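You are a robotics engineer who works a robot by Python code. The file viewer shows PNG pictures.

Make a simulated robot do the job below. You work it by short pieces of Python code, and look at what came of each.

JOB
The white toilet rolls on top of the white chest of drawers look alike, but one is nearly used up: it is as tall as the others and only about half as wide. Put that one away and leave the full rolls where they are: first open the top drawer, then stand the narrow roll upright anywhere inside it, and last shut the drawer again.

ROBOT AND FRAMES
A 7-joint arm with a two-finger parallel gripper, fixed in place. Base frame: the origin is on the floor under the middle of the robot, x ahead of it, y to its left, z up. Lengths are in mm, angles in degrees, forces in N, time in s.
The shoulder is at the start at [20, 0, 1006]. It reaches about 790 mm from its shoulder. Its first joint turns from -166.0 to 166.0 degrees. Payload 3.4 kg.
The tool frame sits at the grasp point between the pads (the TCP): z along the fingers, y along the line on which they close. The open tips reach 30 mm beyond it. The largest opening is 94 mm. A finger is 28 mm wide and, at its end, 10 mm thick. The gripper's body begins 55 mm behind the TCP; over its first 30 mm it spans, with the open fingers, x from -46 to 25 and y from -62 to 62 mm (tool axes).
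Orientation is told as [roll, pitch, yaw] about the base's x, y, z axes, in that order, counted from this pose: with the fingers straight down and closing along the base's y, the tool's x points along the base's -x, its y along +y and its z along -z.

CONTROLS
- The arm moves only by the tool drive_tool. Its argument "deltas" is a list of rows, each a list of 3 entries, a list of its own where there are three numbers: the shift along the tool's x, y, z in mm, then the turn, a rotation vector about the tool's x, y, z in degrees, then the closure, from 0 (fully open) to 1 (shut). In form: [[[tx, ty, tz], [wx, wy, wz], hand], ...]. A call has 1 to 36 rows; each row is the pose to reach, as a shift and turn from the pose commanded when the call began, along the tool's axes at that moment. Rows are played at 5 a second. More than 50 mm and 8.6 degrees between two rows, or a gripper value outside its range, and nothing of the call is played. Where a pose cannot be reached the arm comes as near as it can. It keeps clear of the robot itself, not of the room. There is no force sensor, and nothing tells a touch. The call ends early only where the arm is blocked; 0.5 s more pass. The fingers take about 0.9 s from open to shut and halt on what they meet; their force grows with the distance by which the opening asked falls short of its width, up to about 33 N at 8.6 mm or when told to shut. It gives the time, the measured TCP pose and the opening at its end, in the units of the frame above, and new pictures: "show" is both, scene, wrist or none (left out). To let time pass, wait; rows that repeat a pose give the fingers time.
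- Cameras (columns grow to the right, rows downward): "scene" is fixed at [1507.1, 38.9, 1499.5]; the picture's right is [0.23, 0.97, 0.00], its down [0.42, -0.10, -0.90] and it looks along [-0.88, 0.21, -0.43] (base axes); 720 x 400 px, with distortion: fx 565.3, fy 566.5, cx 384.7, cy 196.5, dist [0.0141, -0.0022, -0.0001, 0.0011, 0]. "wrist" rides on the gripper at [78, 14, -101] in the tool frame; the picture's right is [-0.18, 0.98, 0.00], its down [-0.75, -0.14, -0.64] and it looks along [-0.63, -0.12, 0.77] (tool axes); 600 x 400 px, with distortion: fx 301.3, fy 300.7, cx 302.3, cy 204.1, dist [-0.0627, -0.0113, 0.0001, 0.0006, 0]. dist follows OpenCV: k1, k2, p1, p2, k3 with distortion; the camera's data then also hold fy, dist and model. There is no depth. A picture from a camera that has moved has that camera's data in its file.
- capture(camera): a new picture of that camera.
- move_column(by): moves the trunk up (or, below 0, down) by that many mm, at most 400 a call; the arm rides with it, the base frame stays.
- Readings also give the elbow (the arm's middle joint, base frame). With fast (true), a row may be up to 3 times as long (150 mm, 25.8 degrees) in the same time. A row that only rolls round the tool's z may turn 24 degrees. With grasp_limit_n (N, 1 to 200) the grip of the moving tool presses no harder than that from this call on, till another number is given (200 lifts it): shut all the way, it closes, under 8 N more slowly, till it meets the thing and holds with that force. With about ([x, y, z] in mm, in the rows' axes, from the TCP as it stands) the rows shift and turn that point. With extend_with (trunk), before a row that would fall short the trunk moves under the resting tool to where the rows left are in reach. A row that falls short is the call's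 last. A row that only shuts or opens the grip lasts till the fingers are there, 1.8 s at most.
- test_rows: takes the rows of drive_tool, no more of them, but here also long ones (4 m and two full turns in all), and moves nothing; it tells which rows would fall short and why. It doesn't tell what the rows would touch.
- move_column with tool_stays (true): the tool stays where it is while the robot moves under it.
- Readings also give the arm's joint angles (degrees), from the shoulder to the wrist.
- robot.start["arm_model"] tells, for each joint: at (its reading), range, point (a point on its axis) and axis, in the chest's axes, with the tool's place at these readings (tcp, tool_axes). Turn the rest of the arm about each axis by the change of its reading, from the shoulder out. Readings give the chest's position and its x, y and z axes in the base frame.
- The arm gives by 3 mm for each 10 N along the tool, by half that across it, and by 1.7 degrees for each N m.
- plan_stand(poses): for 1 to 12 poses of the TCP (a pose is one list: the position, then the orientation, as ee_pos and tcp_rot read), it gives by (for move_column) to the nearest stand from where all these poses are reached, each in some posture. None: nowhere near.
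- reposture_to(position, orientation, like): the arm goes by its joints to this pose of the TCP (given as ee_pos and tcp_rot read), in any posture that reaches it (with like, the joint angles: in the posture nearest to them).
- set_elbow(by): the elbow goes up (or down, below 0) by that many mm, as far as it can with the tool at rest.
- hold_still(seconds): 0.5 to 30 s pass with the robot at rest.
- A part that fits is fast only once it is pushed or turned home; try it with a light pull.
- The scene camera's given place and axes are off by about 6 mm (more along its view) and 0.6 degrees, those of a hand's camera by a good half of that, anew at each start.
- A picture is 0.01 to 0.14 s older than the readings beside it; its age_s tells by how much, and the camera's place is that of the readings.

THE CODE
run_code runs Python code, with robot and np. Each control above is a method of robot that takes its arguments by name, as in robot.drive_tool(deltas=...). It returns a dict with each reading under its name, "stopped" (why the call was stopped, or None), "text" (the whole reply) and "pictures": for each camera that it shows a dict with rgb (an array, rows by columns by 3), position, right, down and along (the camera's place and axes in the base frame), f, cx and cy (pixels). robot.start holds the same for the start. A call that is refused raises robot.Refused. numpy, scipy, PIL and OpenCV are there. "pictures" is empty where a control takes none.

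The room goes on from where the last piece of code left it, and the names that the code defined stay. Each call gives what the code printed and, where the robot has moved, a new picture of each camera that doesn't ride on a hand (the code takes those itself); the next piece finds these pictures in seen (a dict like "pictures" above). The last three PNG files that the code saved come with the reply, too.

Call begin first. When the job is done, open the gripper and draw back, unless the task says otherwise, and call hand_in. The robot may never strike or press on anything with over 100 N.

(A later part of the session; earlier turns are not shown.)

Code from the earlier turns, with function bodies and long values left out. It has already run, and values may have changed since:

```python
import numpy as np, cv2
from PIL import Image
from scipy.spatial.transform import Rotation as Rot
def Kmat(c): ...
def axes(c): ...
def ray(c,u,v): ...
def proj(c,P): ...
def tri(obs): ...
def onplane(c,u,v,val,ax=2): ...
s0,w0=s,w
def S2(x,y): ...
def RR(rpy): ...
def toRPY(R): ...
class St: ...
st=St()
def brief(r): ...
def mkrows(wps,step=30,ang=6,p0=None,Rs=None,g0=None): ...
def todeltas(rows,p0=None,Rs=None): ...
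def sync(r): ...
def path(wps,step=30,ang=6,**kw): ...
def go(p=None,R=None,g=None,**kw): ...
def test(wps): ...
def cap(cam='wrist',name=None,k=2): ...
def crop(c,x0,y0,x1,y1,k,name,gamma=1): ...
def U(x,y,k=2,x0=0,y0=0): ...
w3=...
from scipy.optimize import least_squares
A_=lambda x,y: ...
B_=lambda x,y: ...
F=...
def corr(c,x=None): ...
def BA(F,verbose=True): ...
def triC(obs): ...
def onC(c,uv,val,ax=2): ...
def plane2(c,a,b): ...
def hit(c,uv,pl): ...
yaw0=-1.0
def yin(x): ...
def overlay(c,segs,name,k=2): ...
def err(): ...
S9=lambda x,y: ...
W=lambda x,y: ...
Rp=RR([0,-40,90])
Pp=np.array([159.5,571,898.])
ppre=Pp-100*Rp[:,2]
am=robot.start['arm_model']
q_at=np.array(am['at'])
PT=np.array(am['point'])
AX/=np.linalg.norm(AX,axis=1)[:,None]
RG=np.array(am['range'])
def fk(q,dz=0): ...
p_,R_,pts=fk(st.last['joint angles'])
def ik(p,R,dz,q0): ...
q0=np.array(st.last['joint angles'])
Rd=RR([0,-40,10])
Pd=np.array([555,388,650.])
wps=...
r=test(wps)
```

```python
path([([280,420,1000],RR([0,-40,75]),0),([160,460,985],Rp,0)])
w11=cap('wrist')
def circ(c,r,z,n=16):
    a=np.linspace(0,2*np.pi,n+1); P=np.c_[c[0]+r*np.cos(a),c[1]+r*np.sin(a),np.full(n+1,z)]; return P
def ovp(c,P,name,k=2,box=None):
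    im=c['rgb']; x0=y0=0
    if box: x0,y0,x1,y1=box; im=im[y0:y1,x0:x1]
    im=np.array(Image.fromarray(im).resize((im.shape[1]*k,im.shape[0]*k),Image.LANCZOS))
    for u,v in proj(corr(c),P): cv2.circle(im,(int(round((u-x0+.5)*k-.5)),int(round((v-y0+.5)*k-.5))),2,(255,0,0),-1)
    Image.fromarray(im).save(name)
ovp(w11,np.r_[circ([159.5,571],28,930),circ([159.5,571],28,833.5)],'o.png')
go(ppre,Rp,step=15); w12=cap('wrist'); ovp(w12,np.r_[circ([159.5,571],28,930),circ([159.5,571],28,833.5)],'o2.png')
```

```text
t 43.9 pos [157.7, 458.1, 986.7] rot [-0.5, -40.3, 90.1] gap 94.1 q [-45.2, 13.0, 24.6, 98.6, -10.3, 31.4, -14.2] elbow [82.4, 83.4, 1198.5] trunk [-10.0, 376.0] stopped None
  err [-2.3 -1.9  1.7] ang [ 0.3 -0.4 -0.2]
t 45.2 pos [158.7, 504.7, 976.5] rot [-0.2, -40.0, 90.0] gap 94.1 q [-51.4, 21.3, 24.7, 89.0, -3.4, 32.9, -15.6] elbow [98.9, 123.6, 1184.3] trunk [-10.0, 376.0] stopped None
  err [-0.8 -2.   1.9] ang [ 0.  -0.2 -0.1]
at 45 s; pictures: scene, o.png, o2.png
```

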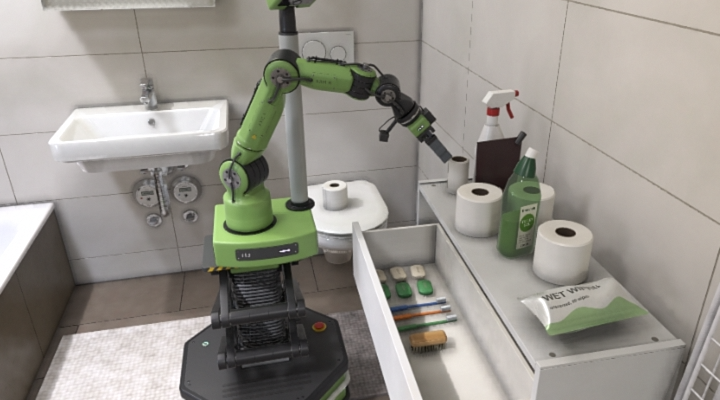

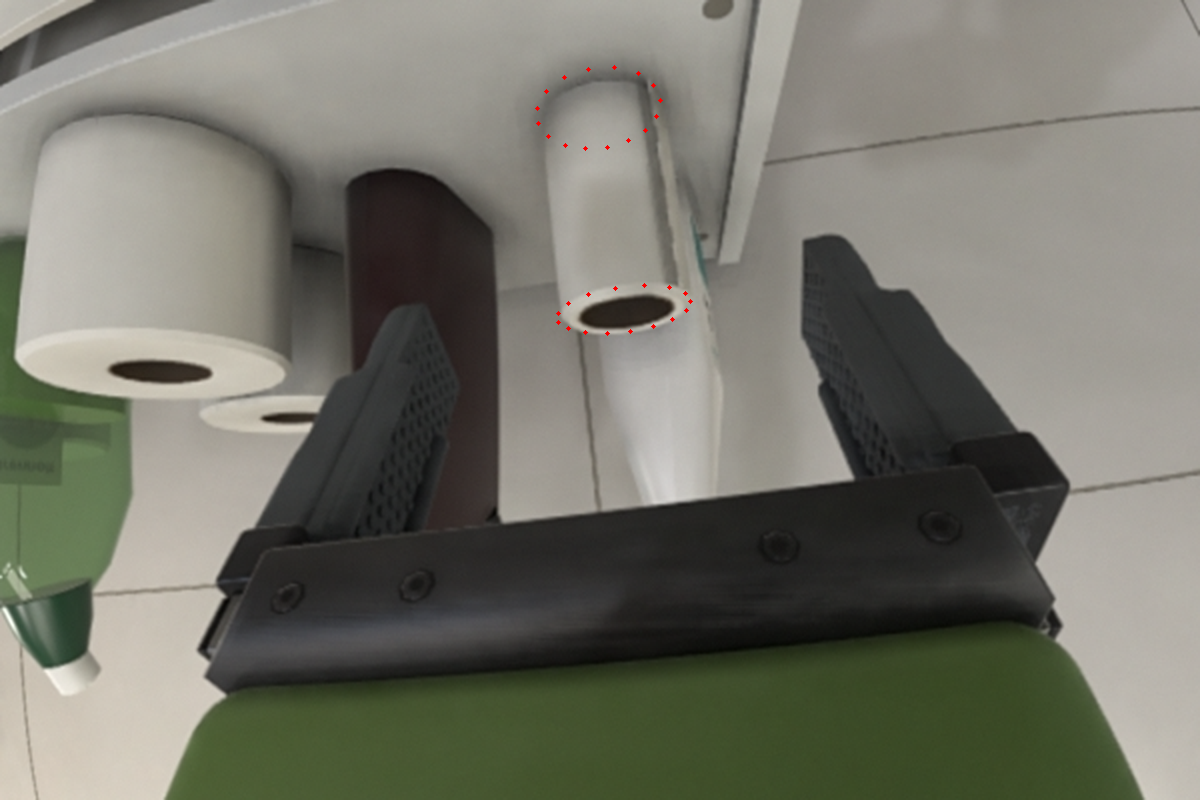

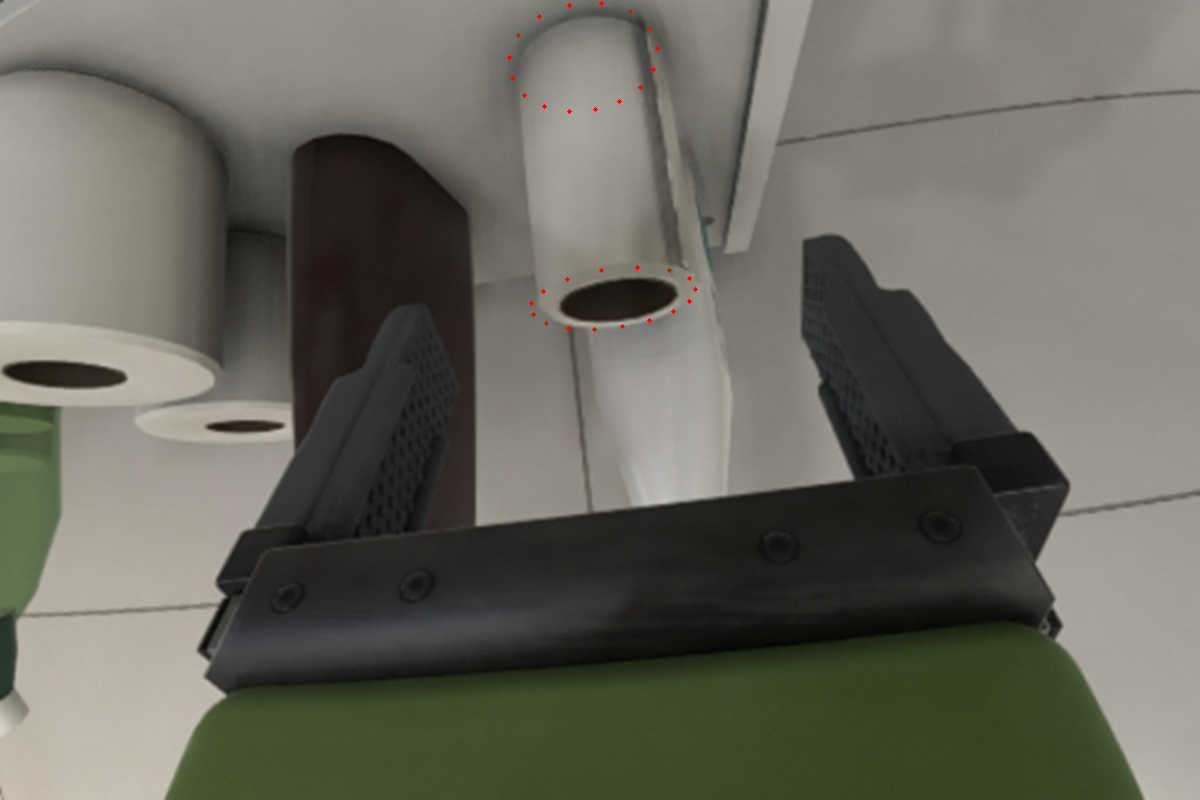

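```python
F['narrow']=[(s0,*S2(317,396)),(w3,*U(763,360)),(w11,*U(627,312)),(w12,*U(618,299))]
F['screw far']+= [(w11,*U(717,7))]
F['roll A']+=[(w11,*U(160,371)),(w12,*U(64,374))]; F['roll B']+=[(w12,*U(245,426))]
cal,PP=BA(F,False)
for n in ('narrow','screw far','roll A','shadow tip','green step','brush shadow','df far in','df near in'): print(n,PP[n].round(1))
zt=PP['narrow'][2]
print([onC(w12,U(*a),zt) for a in ((537,306),(697,288),(610,329),(618,299))], onC(w12,U(590,17),834),onC(w11,U(606,81),834))
print('roll A width',onC(w11,U(15,355),zt),onC(w11,U(290,370),zt))
```

```text
[-0.08 -0.07 -0.12 12.1  -2.67 -1.13 -0.06  0.09 -0.05 -1.84  0.68 -5.6 ]
narrow [158.9 574.9 929.2]
screw far [108.1 520.7 835.7]
roll A [368.3 551.4 929.3]
shadow tip [688.3 439.4 586.5]
green step [410.9 389.3 594.5]
brush shadow [465.1 468.  584.7]
df far in [ 95.7 502.5 735.1]
df near in [841.8 490.4 730.2]
[array([186. , 567.5, 929.2]), array([131.1, 574.7, 929.2]), array([165.7, 605.4, 929.2]), array([158.6, 573.3, 929.2])] [154.  549.7 834. ] [153.9 551.9 834. ]
roll A width [395.3 504.4 929.2] [323.3 581.9 929.2]
at 45 s; pictures: none, as the robot has not moved
```

```python
Pp=np.array([159.5,575,896.])
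path([(Pp-50*Rp[:,2],Rp,0),(Pp,Rp,0)],step=10)
w13=cap('wrist','w.png'); s13=cap('scene'); crop(s13,380,80,540,240,6,'s.png')
```

```text
t 47.7 pos [156.6, 574.2, 895.7] rot [-0.2, -40.0, 90.1] gap 94.1 q [-59.8, 36.8, 22.1, 80.4, 2.8, 25.7, -18.9] elbow [117.8, 195.9, 1130.0] trunk [-10.0, 376.0] stopped None
  err [-2.9 -0.8 -0.3] ang [ 0.  -0.2 -0. ]
at 48 s; pictures: scene, w.png, s.png
```

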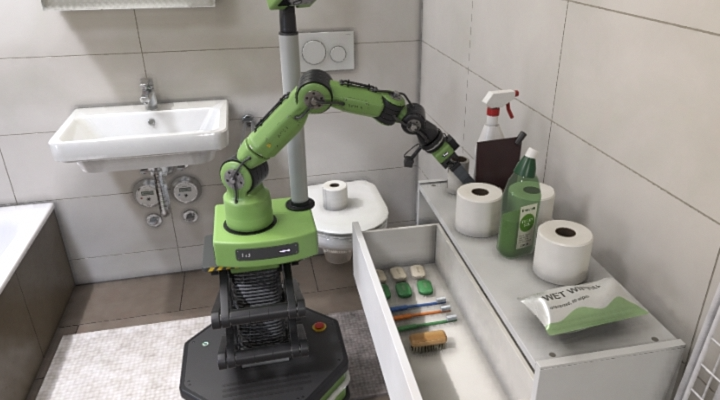

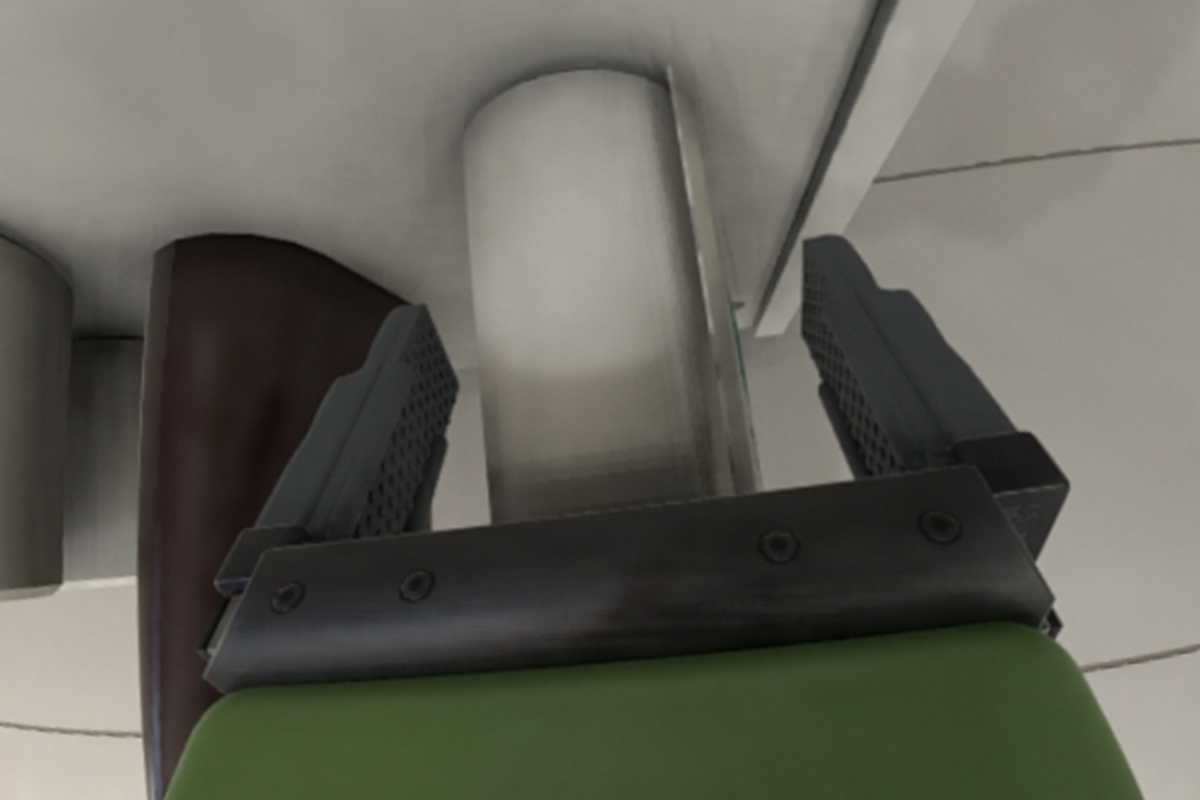

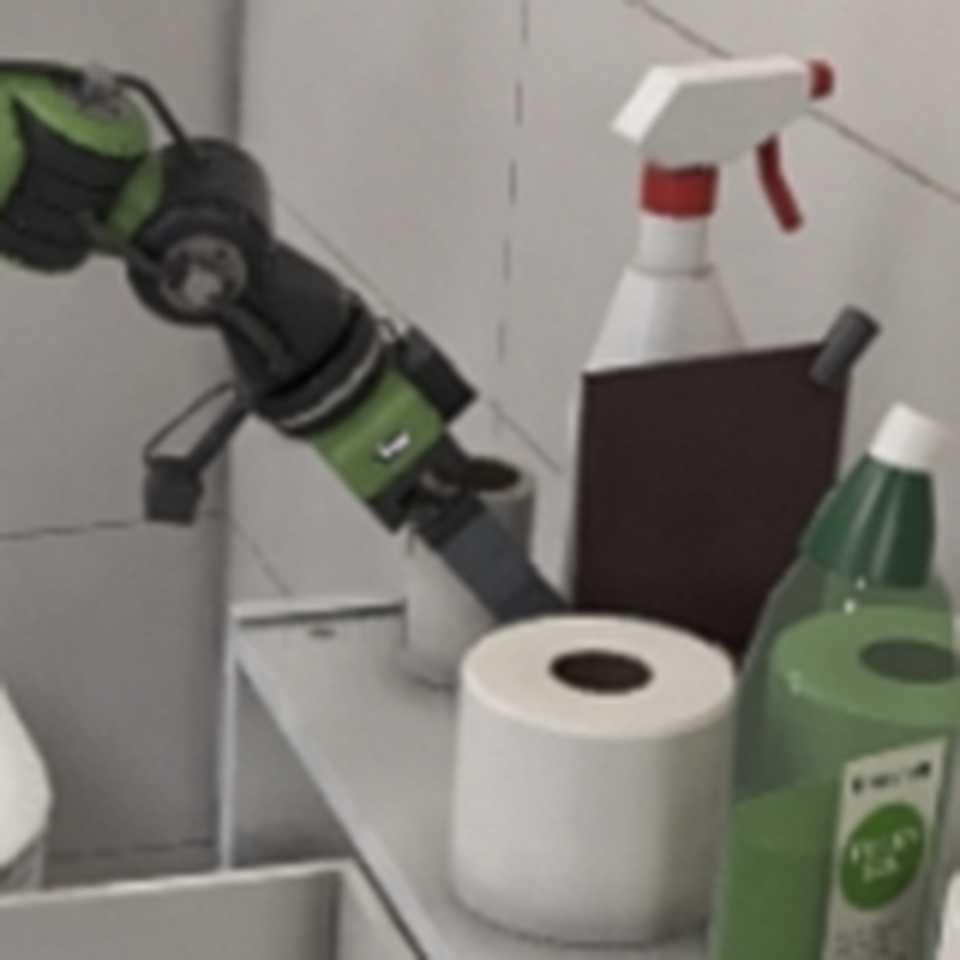

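```python
go(st.p+[3,0,0])
go(g=0.25)
r=path([(None,None,1.0),(None,None,1.0),(None,None,1.0)],grasp_limit_n=7)
pick_meas=np.array(r['ee_pos']); w14=cap('wrist','w.png')
```

```text
t 48.2 pos [161.7, 574.7, 897.8] rot [-0.2, -40.2, 90.0] gap 94.1 q [-59.6, 37.0, 22.1, 79.9, 2.6, 26.0, -19.0] elbow [120.6, 196.6, 1130.9] trunk [-10.0, 376.0] stopped None
  err [-0.8 -0.3  1.8] ang [ 0.2 -0.2 -0.1]
t 49.2 pos [160.9, 574.0, 897.3] rot [-0.2, -40.0, 90.0] gap 70.9 q [-59.4, 36.9, 22.1, 80.2, 2.5, 25.9, -19.0] elbow [122.5, 192.6, 1131.9] trunk [-10.0, 376.0] stopped None
  err [-1.6 -1.   1.3] ang [ 0.  -0.2 -0.1]
t 51.2 pos [162.0, 574.2, 897.8] rot [0.0, -40.3, 89.9] gap 54.8 q [-59.4, 36.9, 22.2, 80.1, 2.4, 25.8, -19.0] elbow [122.5, 192.6, 1131.9] trunk [-10.0, 376.0] stopped None
  err [-0.5 -0.8  1.8] ang [ 0.3 -0.  -0.1]
at 51 s; pictures: scene, w.png
```

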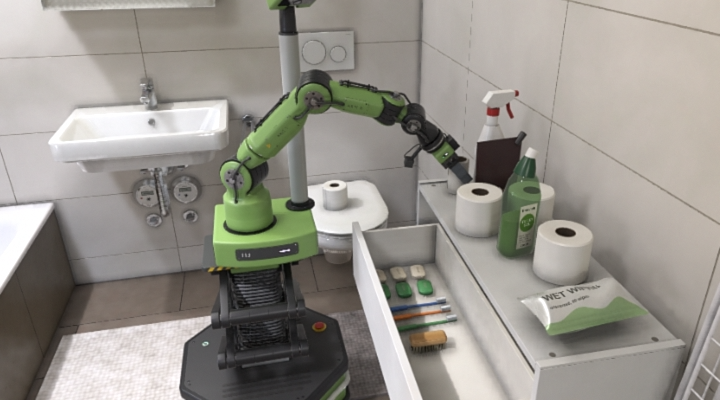

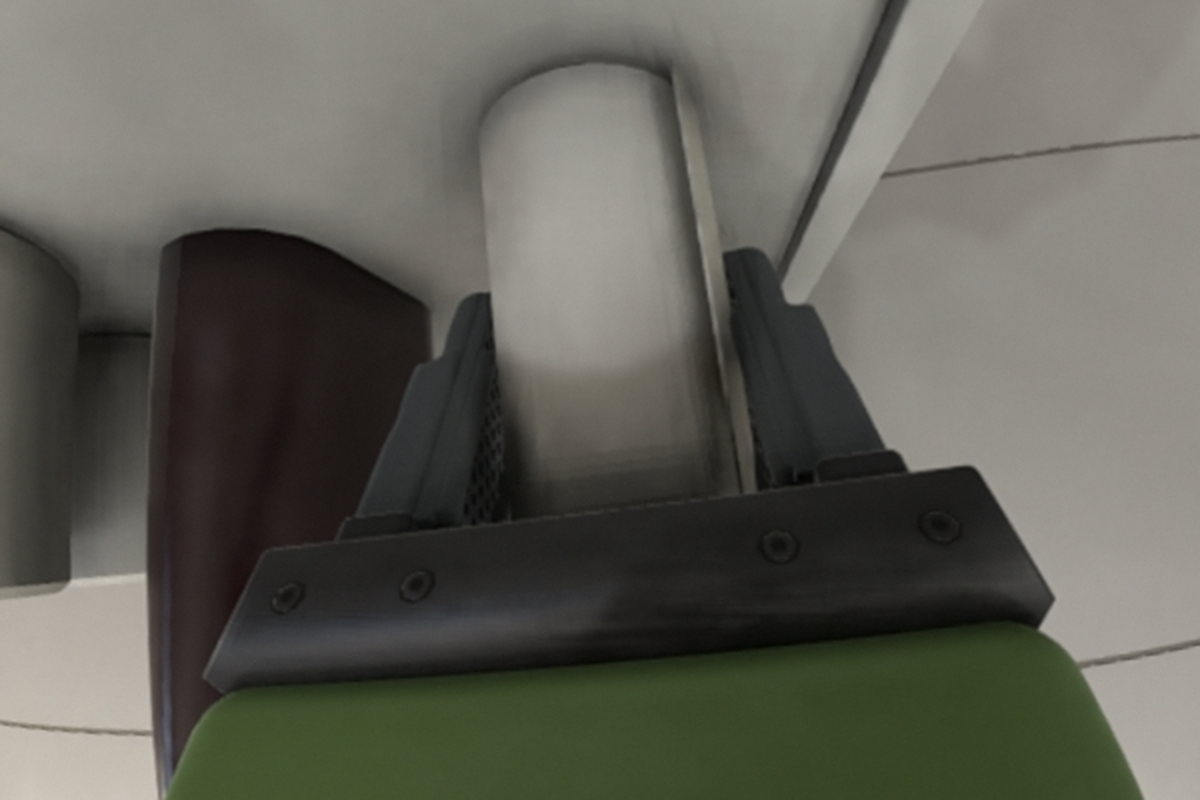

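```python
path([(st.p+[0,-5,40],Rp,1),([170,430,950],Rp,1)],step=15)
if 50<st.last['finger_gap']<58:
    path([([400,370,930],RR([0,-40,45]),1),([540,380,850],Rd,1),([555,388,790],Rd,1)],step=22,ang=4)
w15=cap('wrist','w.png'); s15=cap('scene'); crop(s15,330,180,570,400,5,'s.png')
```

```text
t 54.3 pos [168.7, 429.9, 951.5] rot [0.0, -40.1, 90.1] gap 53.1 q [-40.3, 11.4, 23.2, 108.8, -14.8, 23.8, -18.0] elbow [82.3, 69.4, 1199.0] trunk [-10.0, 376.0] stopped None
  err [-1.3 -0.1  1.5] ang [0.1 0.  0.1]
t 59.6 pos [553.9, 387.3, 790.0] rot [-0.1, -40.3, 10.0] gap 53.1 q [-44.3, 61.3, 3.2, 52.0, 28.3, 28.2, 12.8] elbow [235.6, 209.1, 1018.9] trunk [-10.0, 376.0] stopped None
  err [-1.1 -0.7  0. ] ang [-0.  -0.3 -0.1]
at 60 s; pictures: scene, w.png, s.png
```

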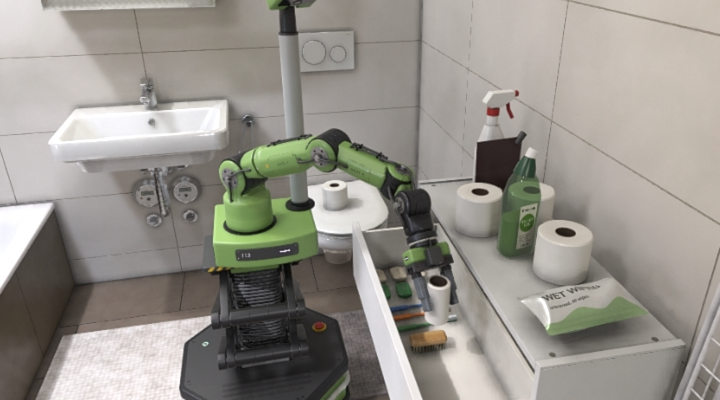

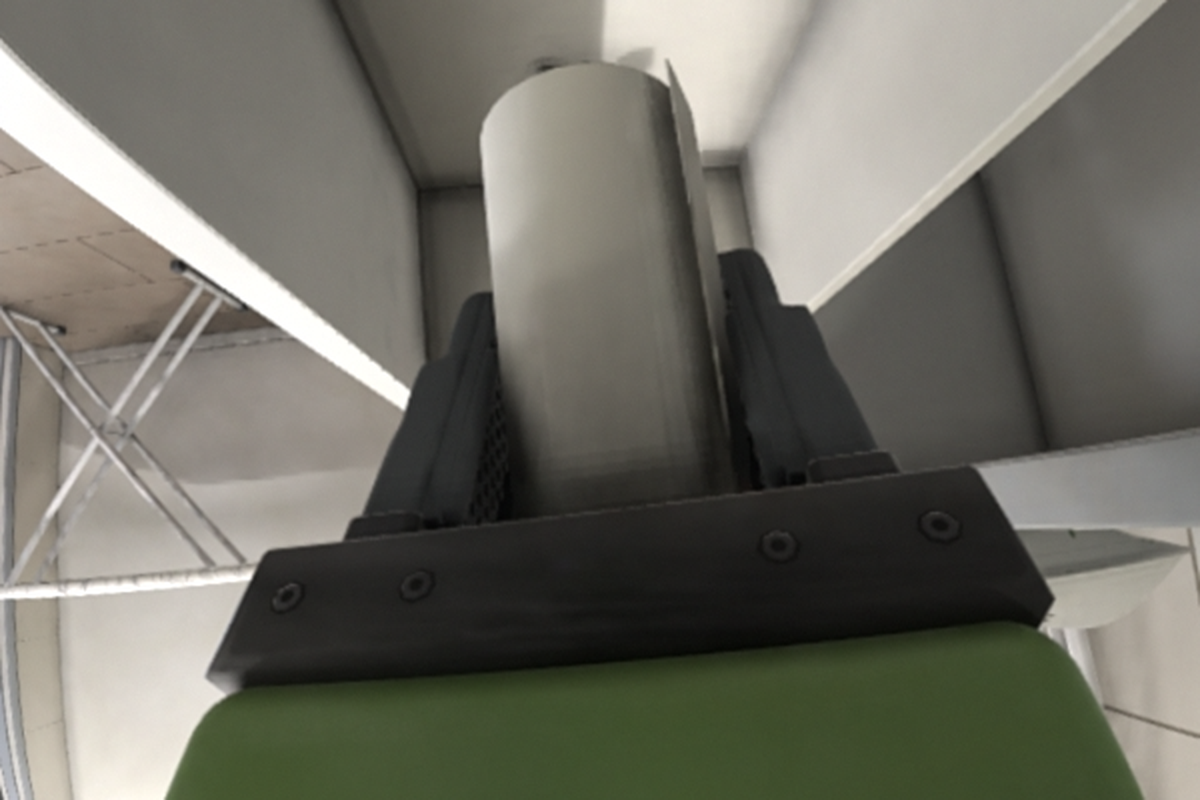

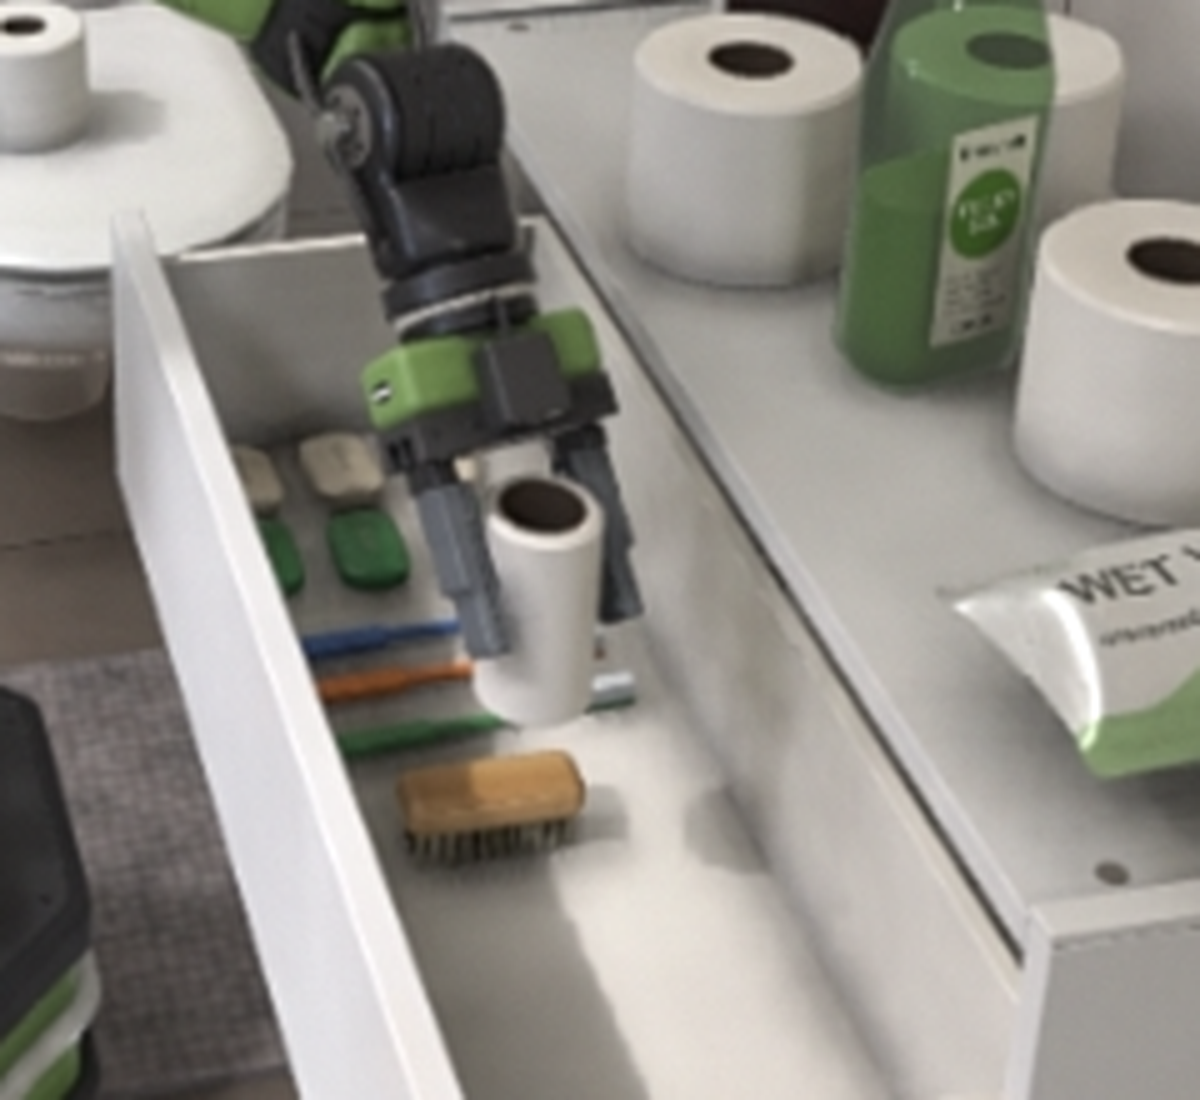

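```python
go([557,390,664],Rd,step=12)
w16=cap('wrist','w.png'); s16=cap('scene'); crop(s16,350,240,510,400,6,'s.png')
```

```text
t 62.4 pos [557.1, 391.7, 665.5] rot [-0.2, -40.3, 10.1] gap 53.1 q [-44.0, 75.5, 4.0, 49.4, 26.3, 17.4, 17.3] elbow [248.6, 225.9, 943.1] trunk [-10.0, 376.0] stopped None
  err [0.1 1.7 1.5] ang [-0.1 -0.3 -0. ]
at 62 s; pictures: scene, w.png, s.png
```

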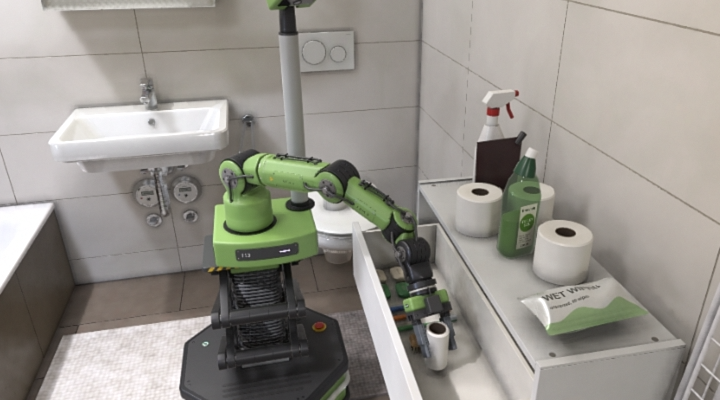

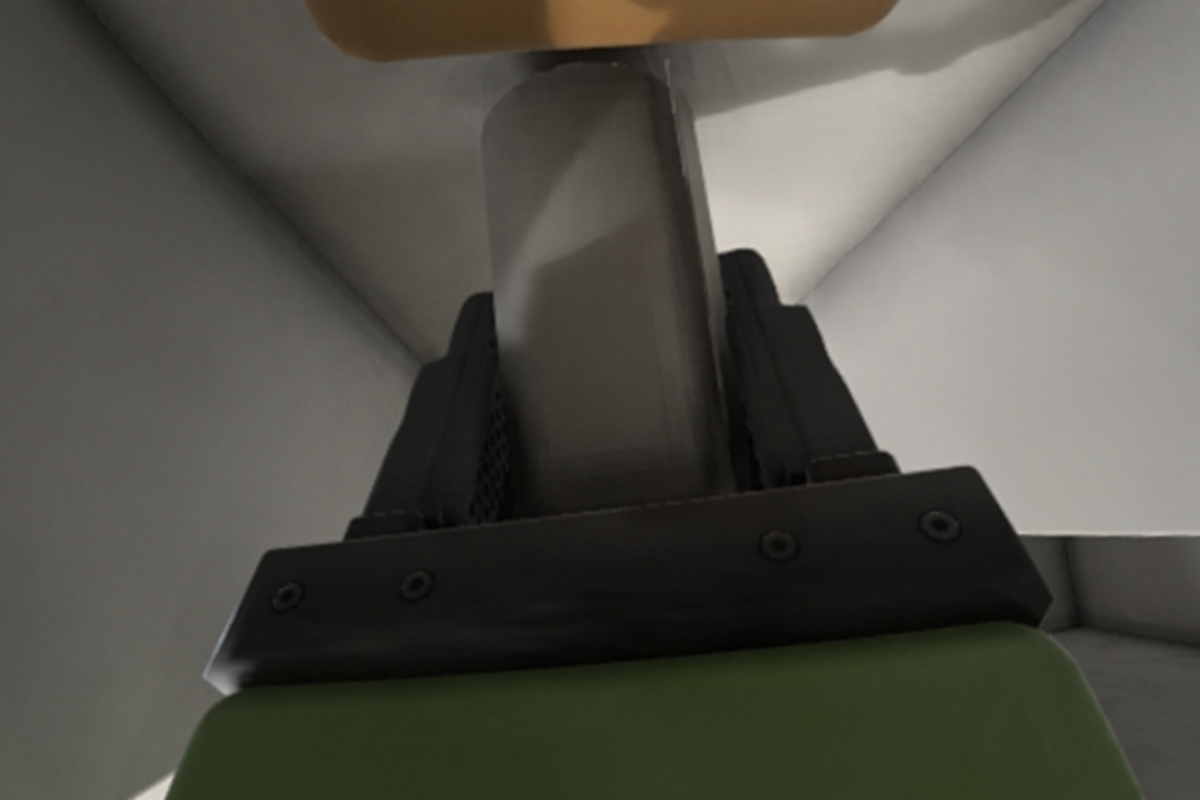

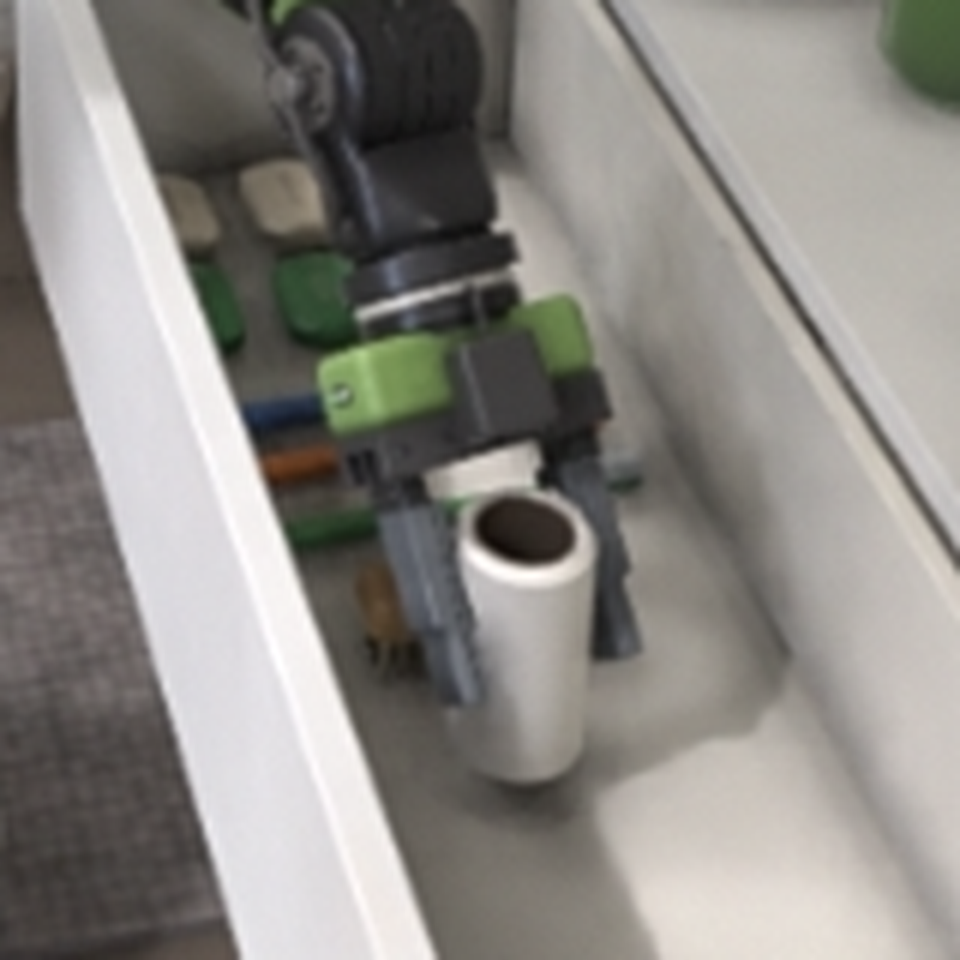

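```python
ims=[];ims2=[]
for z in (656,651,648,645.5):
    go([562,389,z],Rd,step=3)
    c=cap('scene'); ims.append(c['rgb'][320:395,410:470]); c=cap('wrist'); ims2.append(c['rgb'][0:280,200:420])
Image.fromarray(np.hstack(ims)).resize((240*7,75*7),Image.LANCZOS).save('s.png')
Image.fromarray((255*(np.hstack(ims2)/255.)**.7).astype(np.uint8)).resize((880*2,280*2),Image.LANCZOS).save('w.png')
```

```text
t 63.6 pos [561.9, 388.8, 658.3] rot [-0.2, -40.3, 10.1] gap 53.1 q [-43.7, 77.4, 3.4, 46.7, 25.6, 18.2, 16.9] elbow [250.5, 222.8, 928.0] trunk [-10.0, 376.0] stopped None
  err [-0.1 -0.2  2.3] ang [-0.1 -0.3 -0. ]
t 64.5 pos [561.7, 388.3, 654.0] rot [-0.1, -40.3, 10.1] gap 53.1 q [-43.6, 77.9, 3.5, 46.7, 25.5, 17.7, 17.1] elbow [252.6, 222.3, 926.5] trunk [-10.0, 376.0] stopped None
  err [-0.3 -0.7  3. ] ang [-0.  -0.3  0. ]
t 65.0 pos [562.6, 388.0, 651.2] rot [-0.1, -40.3, 10.1] gap 53.1 q [-43.6, 78.3, 3.4, 46.5, 25.5, 17.5, 17.2] elbow [247.9, 223.1, 923.9] trunk [-10.0, 376.0] stopped None
  err [ 0.6 -1.   3.2] ang [-0.  -0.3  0. ]
t 65.4 pos [562.6, 387.9, 651.1] rot [0.0, -40.4, 9.9] gap 53.1 q [-43.6, 78.4, 3.5, 46.4, 25.5, 17.4, 17.2] elbow [247.9, 223.1, 923.9] trunk [-10.0, 376.0] stopped None
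  err [ 0.6 -1.1  5.6] ang [ 0.1 -0.4 -0.1]
at 65 s; pictures: scene, s.png, w.png
```

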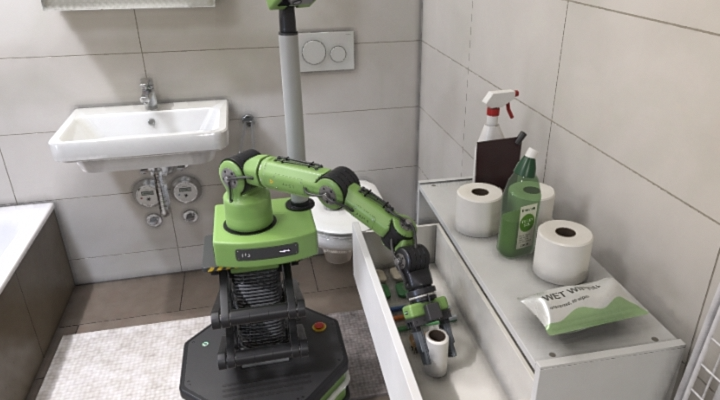

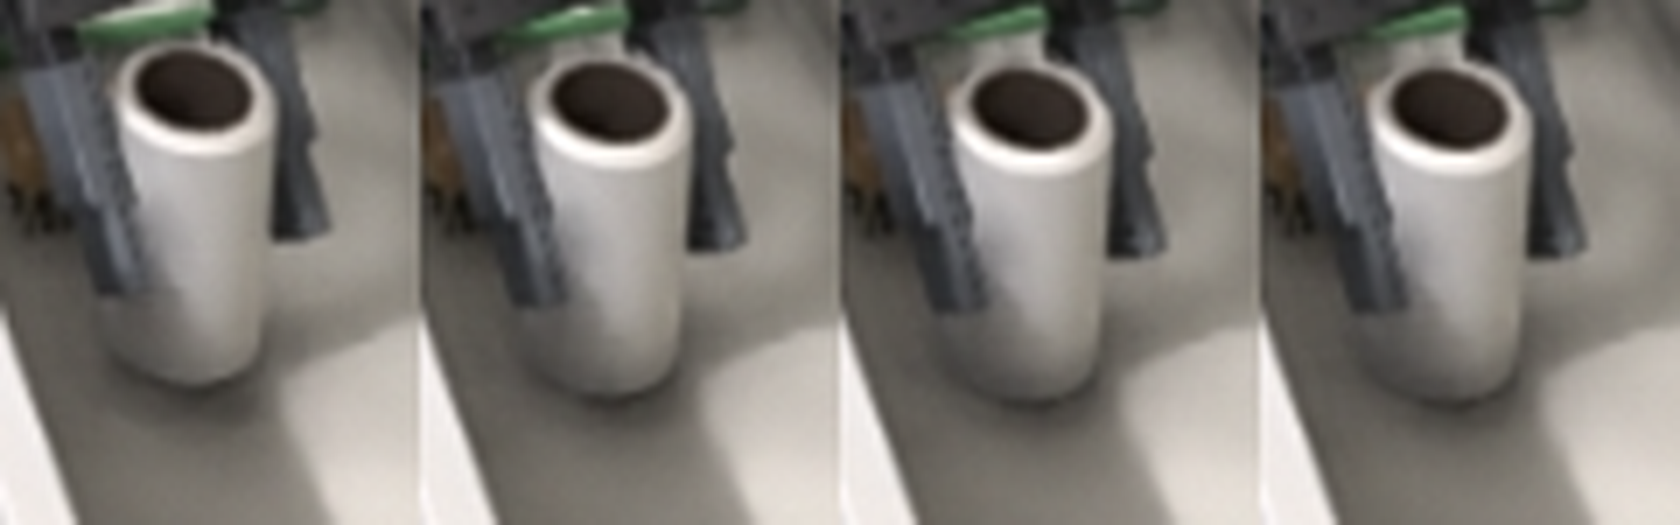

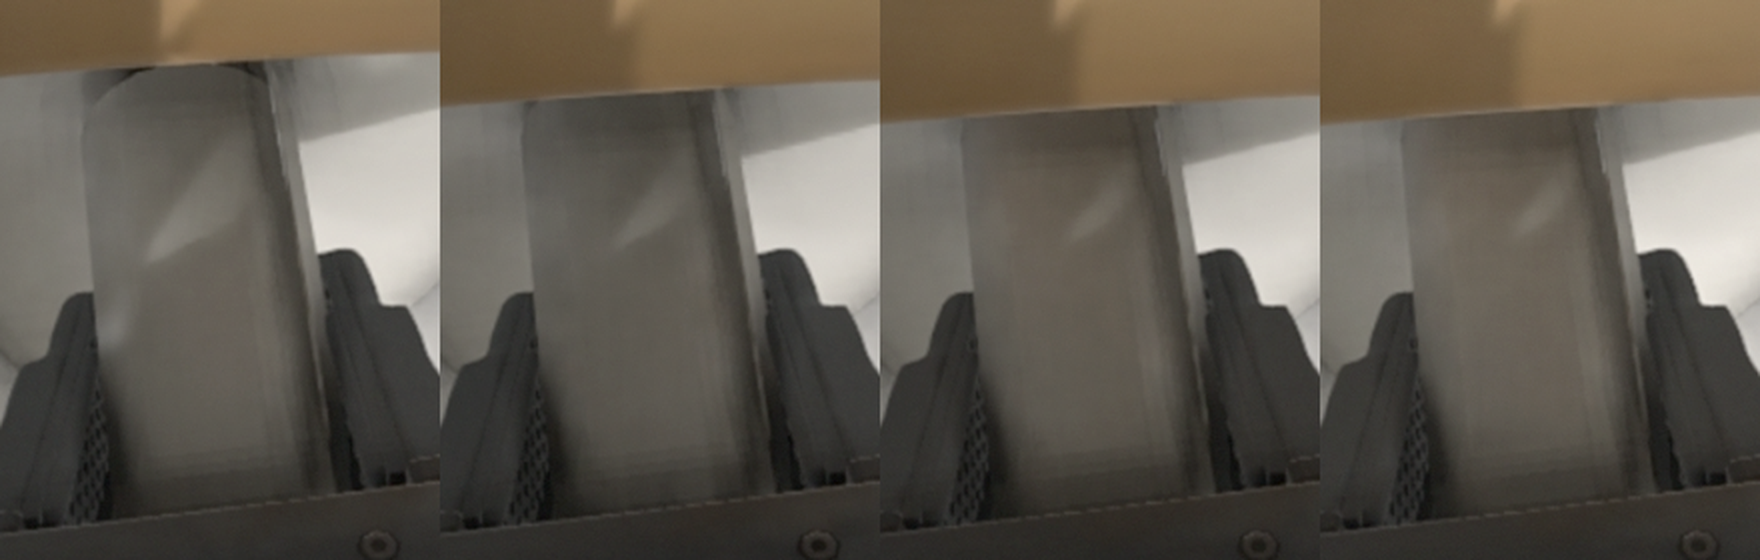

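```python
r=robot.hold_still(seconds=0.7); brief(r)
if r['ee_pos'][2]>649.7:
    go([562,389,647],Rd)
    path([(None,None,0.38),(None,None,0.38),(None,None,0.3),(None,None,0.2),(None,None,0.12),(None,None,0.12)])
w17=cap('wrist','w.png'); s17=cap('scene'); crop(s17,350,240,510,400,6,'s.png')
```

```text
t 66.1 pos [562.7, 387.8, 651.0] rot [-0.1, -40.4, 9.9] gap 53.1 q [-43.6, 78.4, 3.4, 46.3, 25.5, 17.5, 17.2] elbow [254.4, 223.6, 922.9] trunk [-10.0, 376.0] stopped None
t 66.5 pos [562.7, 387.9, 651.0] rot [-0.1, -40.4, 9.9] gap 52.8 q [-43.6, 78.4, 3.4, 46.4, 25.5, 17.5, 17.2] elbow [254.4, 223.6, 922.9] trunk [-10.0, 376.0] stopped None
  err [ 0.7 -1.1  4. ] ang [-0.  -0.4 -0.2]
t 69.1 pos [561.7, 387.3, 648.3] rot [0.3, -40.3, 9.8] gap 82.9 q [-43.4, 78.3, 3.7, 46.9, 25.3, 17.0, 17.4] elbow [251.6, 225.3, 925.8] trunk [-10.0, 376.0] stopped None
  err [-0.3 -1.7  1.3] ang [ 0.3 -0.3 -0. ]
at 69 s; pictures: scene, w.png, s.png
```

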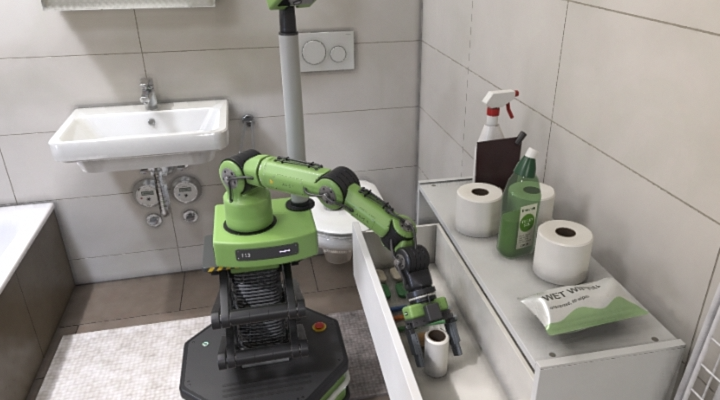

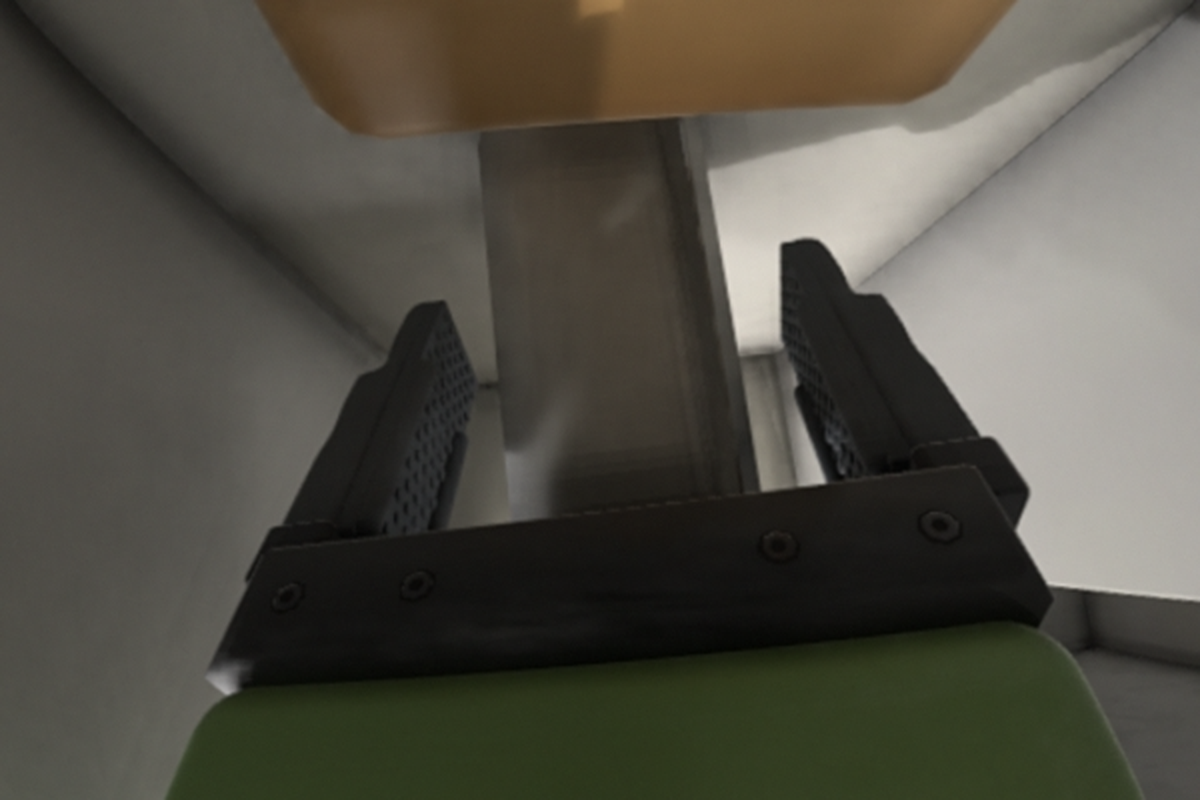

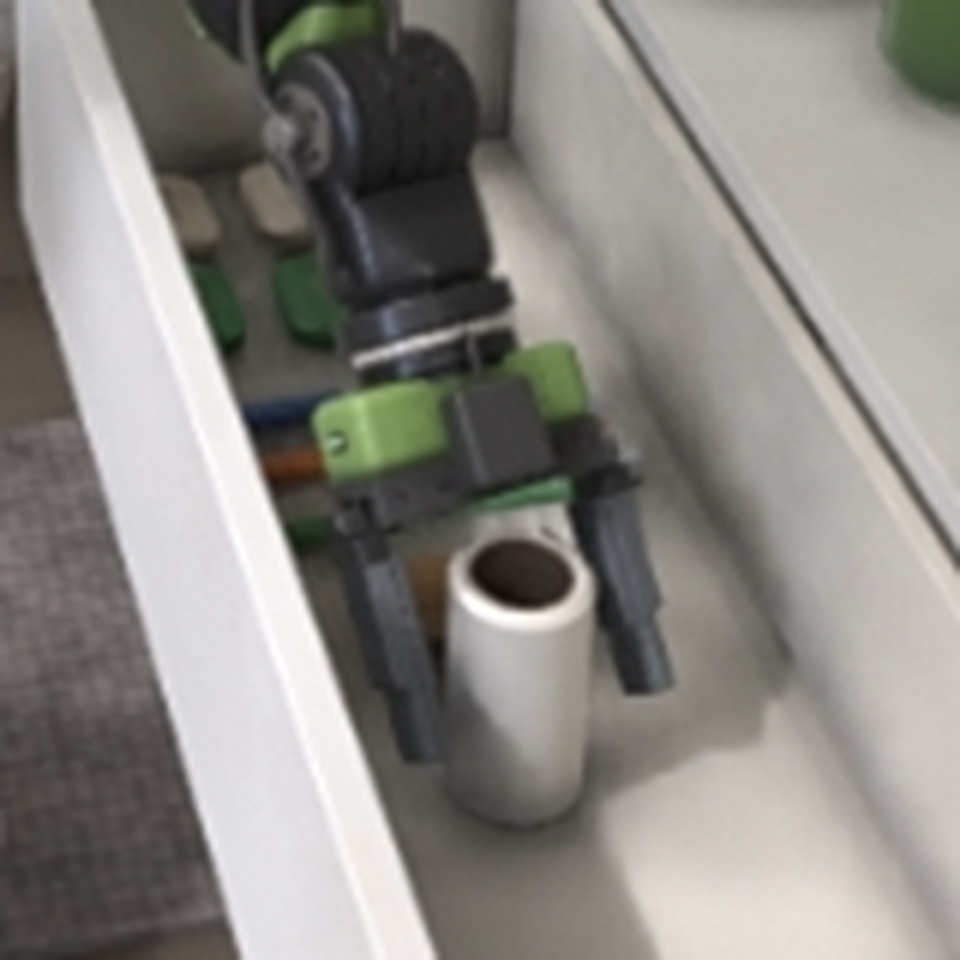

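```python
path([(st.p+[-20,-3,40],Rd,None),([520,381,760],Rd,None),([480,370,850],RR([0,-25,5]),None)],step=15,ang=4)
w18=cap('wrist','w.png'); s18=cap('scene'); crop(s18,330,180,570,400,5,'s.png')
```

```text
t 72.9 pos [478.4, 369.9, 852.3] rot [0.0, -25.0, 5.3] gap 82.9 q [-46.9, 50.1, 3.9, 55.2, 32.9, 50.9, 13.5] elbow [202.5, 197.3, 1072.6] trunk [-10.0, 376.0] stopped None
  err [-1.6 -0.1  2.3] ang [-0.   0.   0.3]
at 73 s; pictures: scene, w.png, s.png
```

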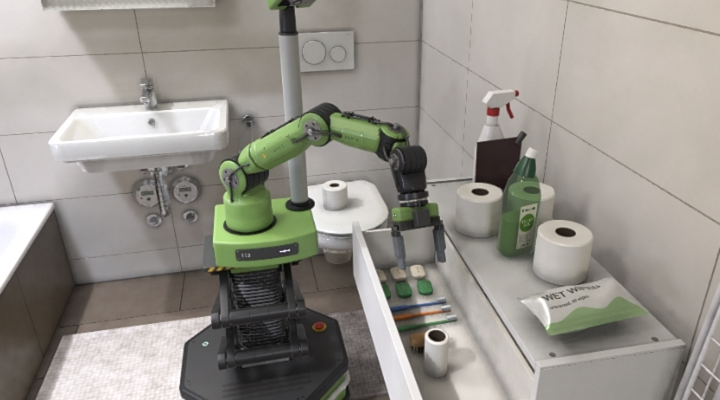

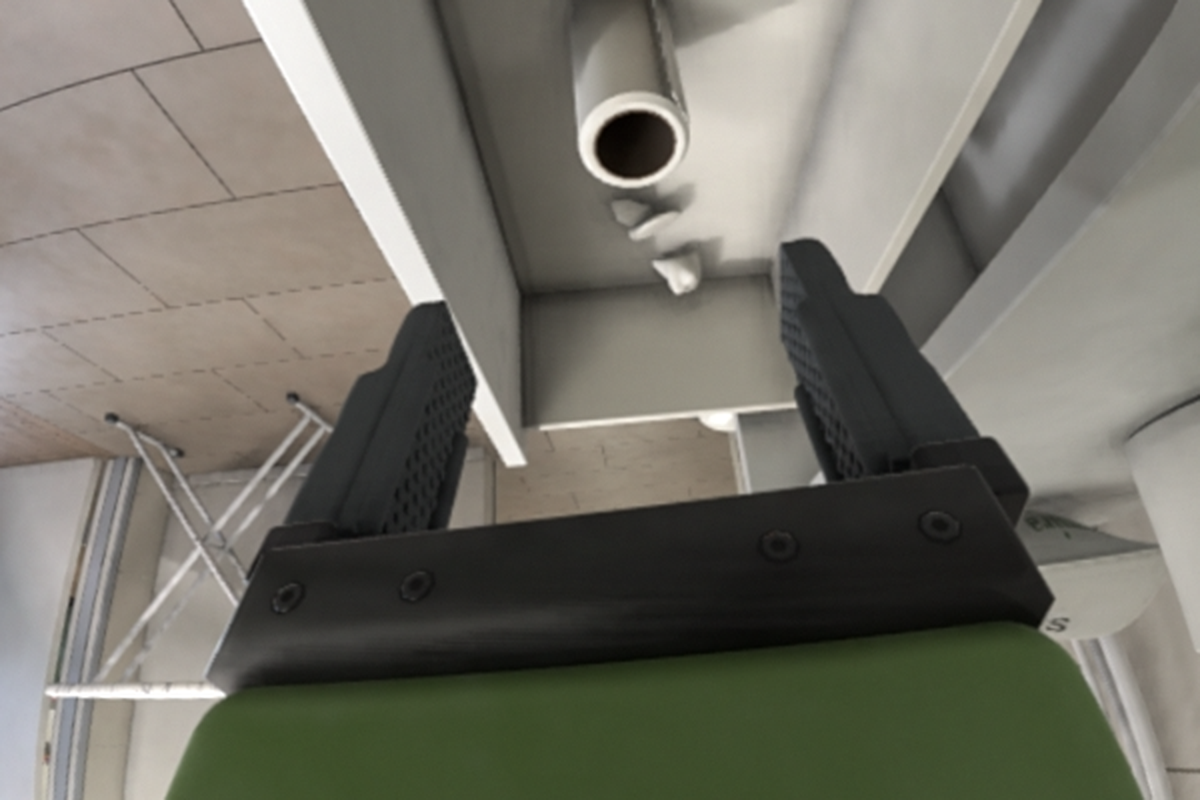

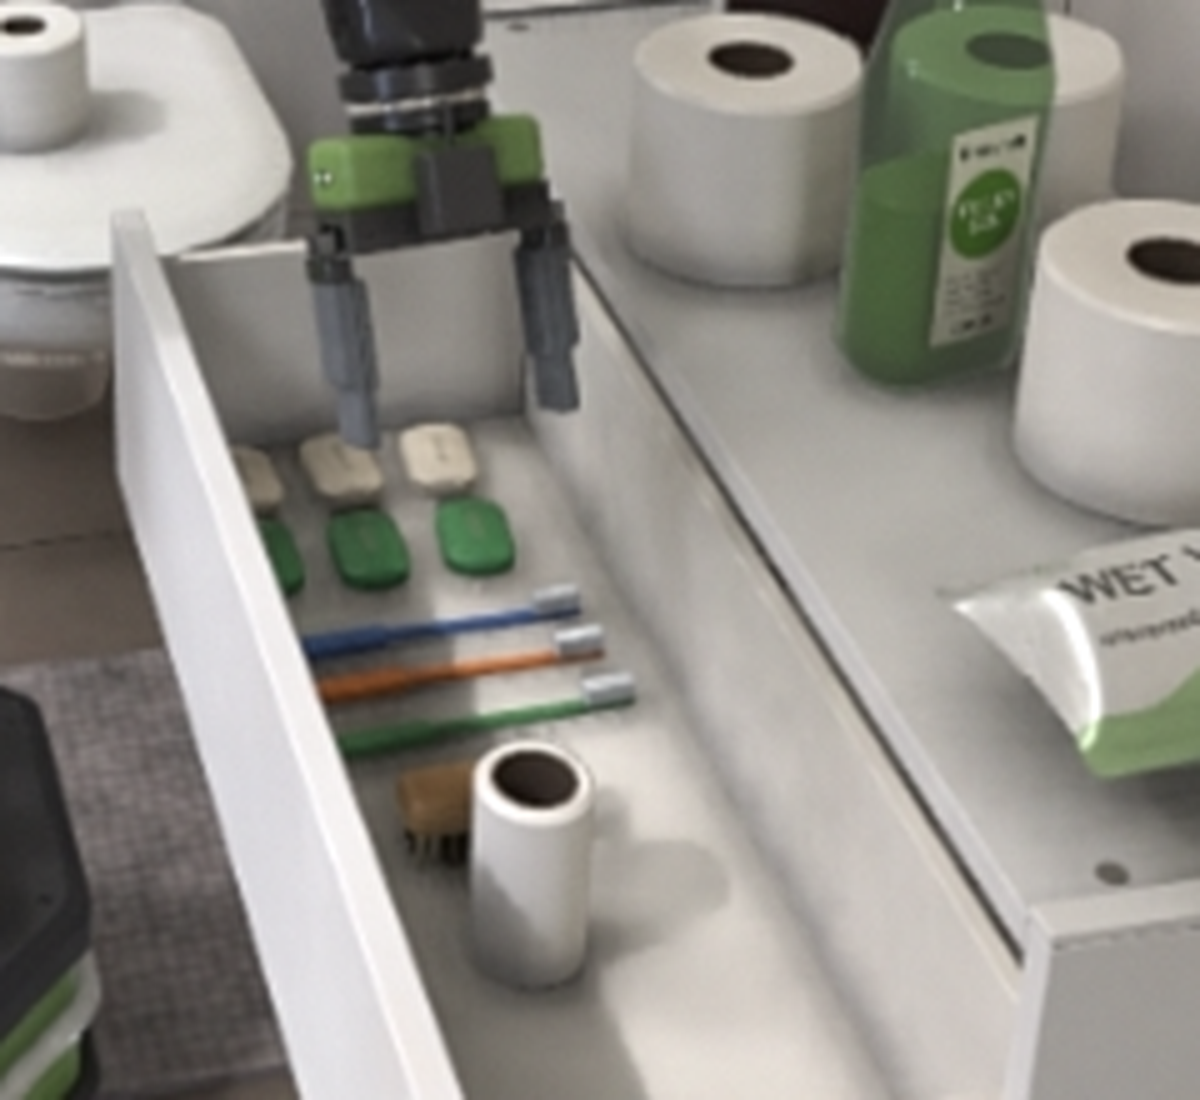

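```python
Rc=RR([45,0,yaw0]); tipoff=30*Rc[:,2]+10*Rc[:,1]; print(tipoff)
wps=[([467,220,850],RR([30,-5,0]),1),([464,215,780],Rc,1),([464,228,705],Rc,1)]
r=test(wps+[([467,455,705],Rc,1)])
if 'would fall short' not in r['text']:
    path(wps,step=20,ang=5)
    w19=cap('wrist','w.png'); print('front outer top',[onC(w19,U(600,y),731.5) for y in (100,)])
```

```text
[  0.4936286   28.27996342 -14.14213562]
every row is in reach
t 77.0 pos [461.4, 226.7, 705.9] rot [45.1, 0.0, -1.2] gap 27.7 q [13.3, 61.8, 33.9, 93.8, -17.2, 24.0, 12.0] elbow [316.0, -49.9, 1018.2] trunk [-10.0, 376.0] stopped None
  err [-2.6 -1.3  0.9] ang [ 0.1 -0.  -0.2]
front outer top [array([397.6, 215.4, 731.5])]
at 77 s; pictures: scene, w.png
```

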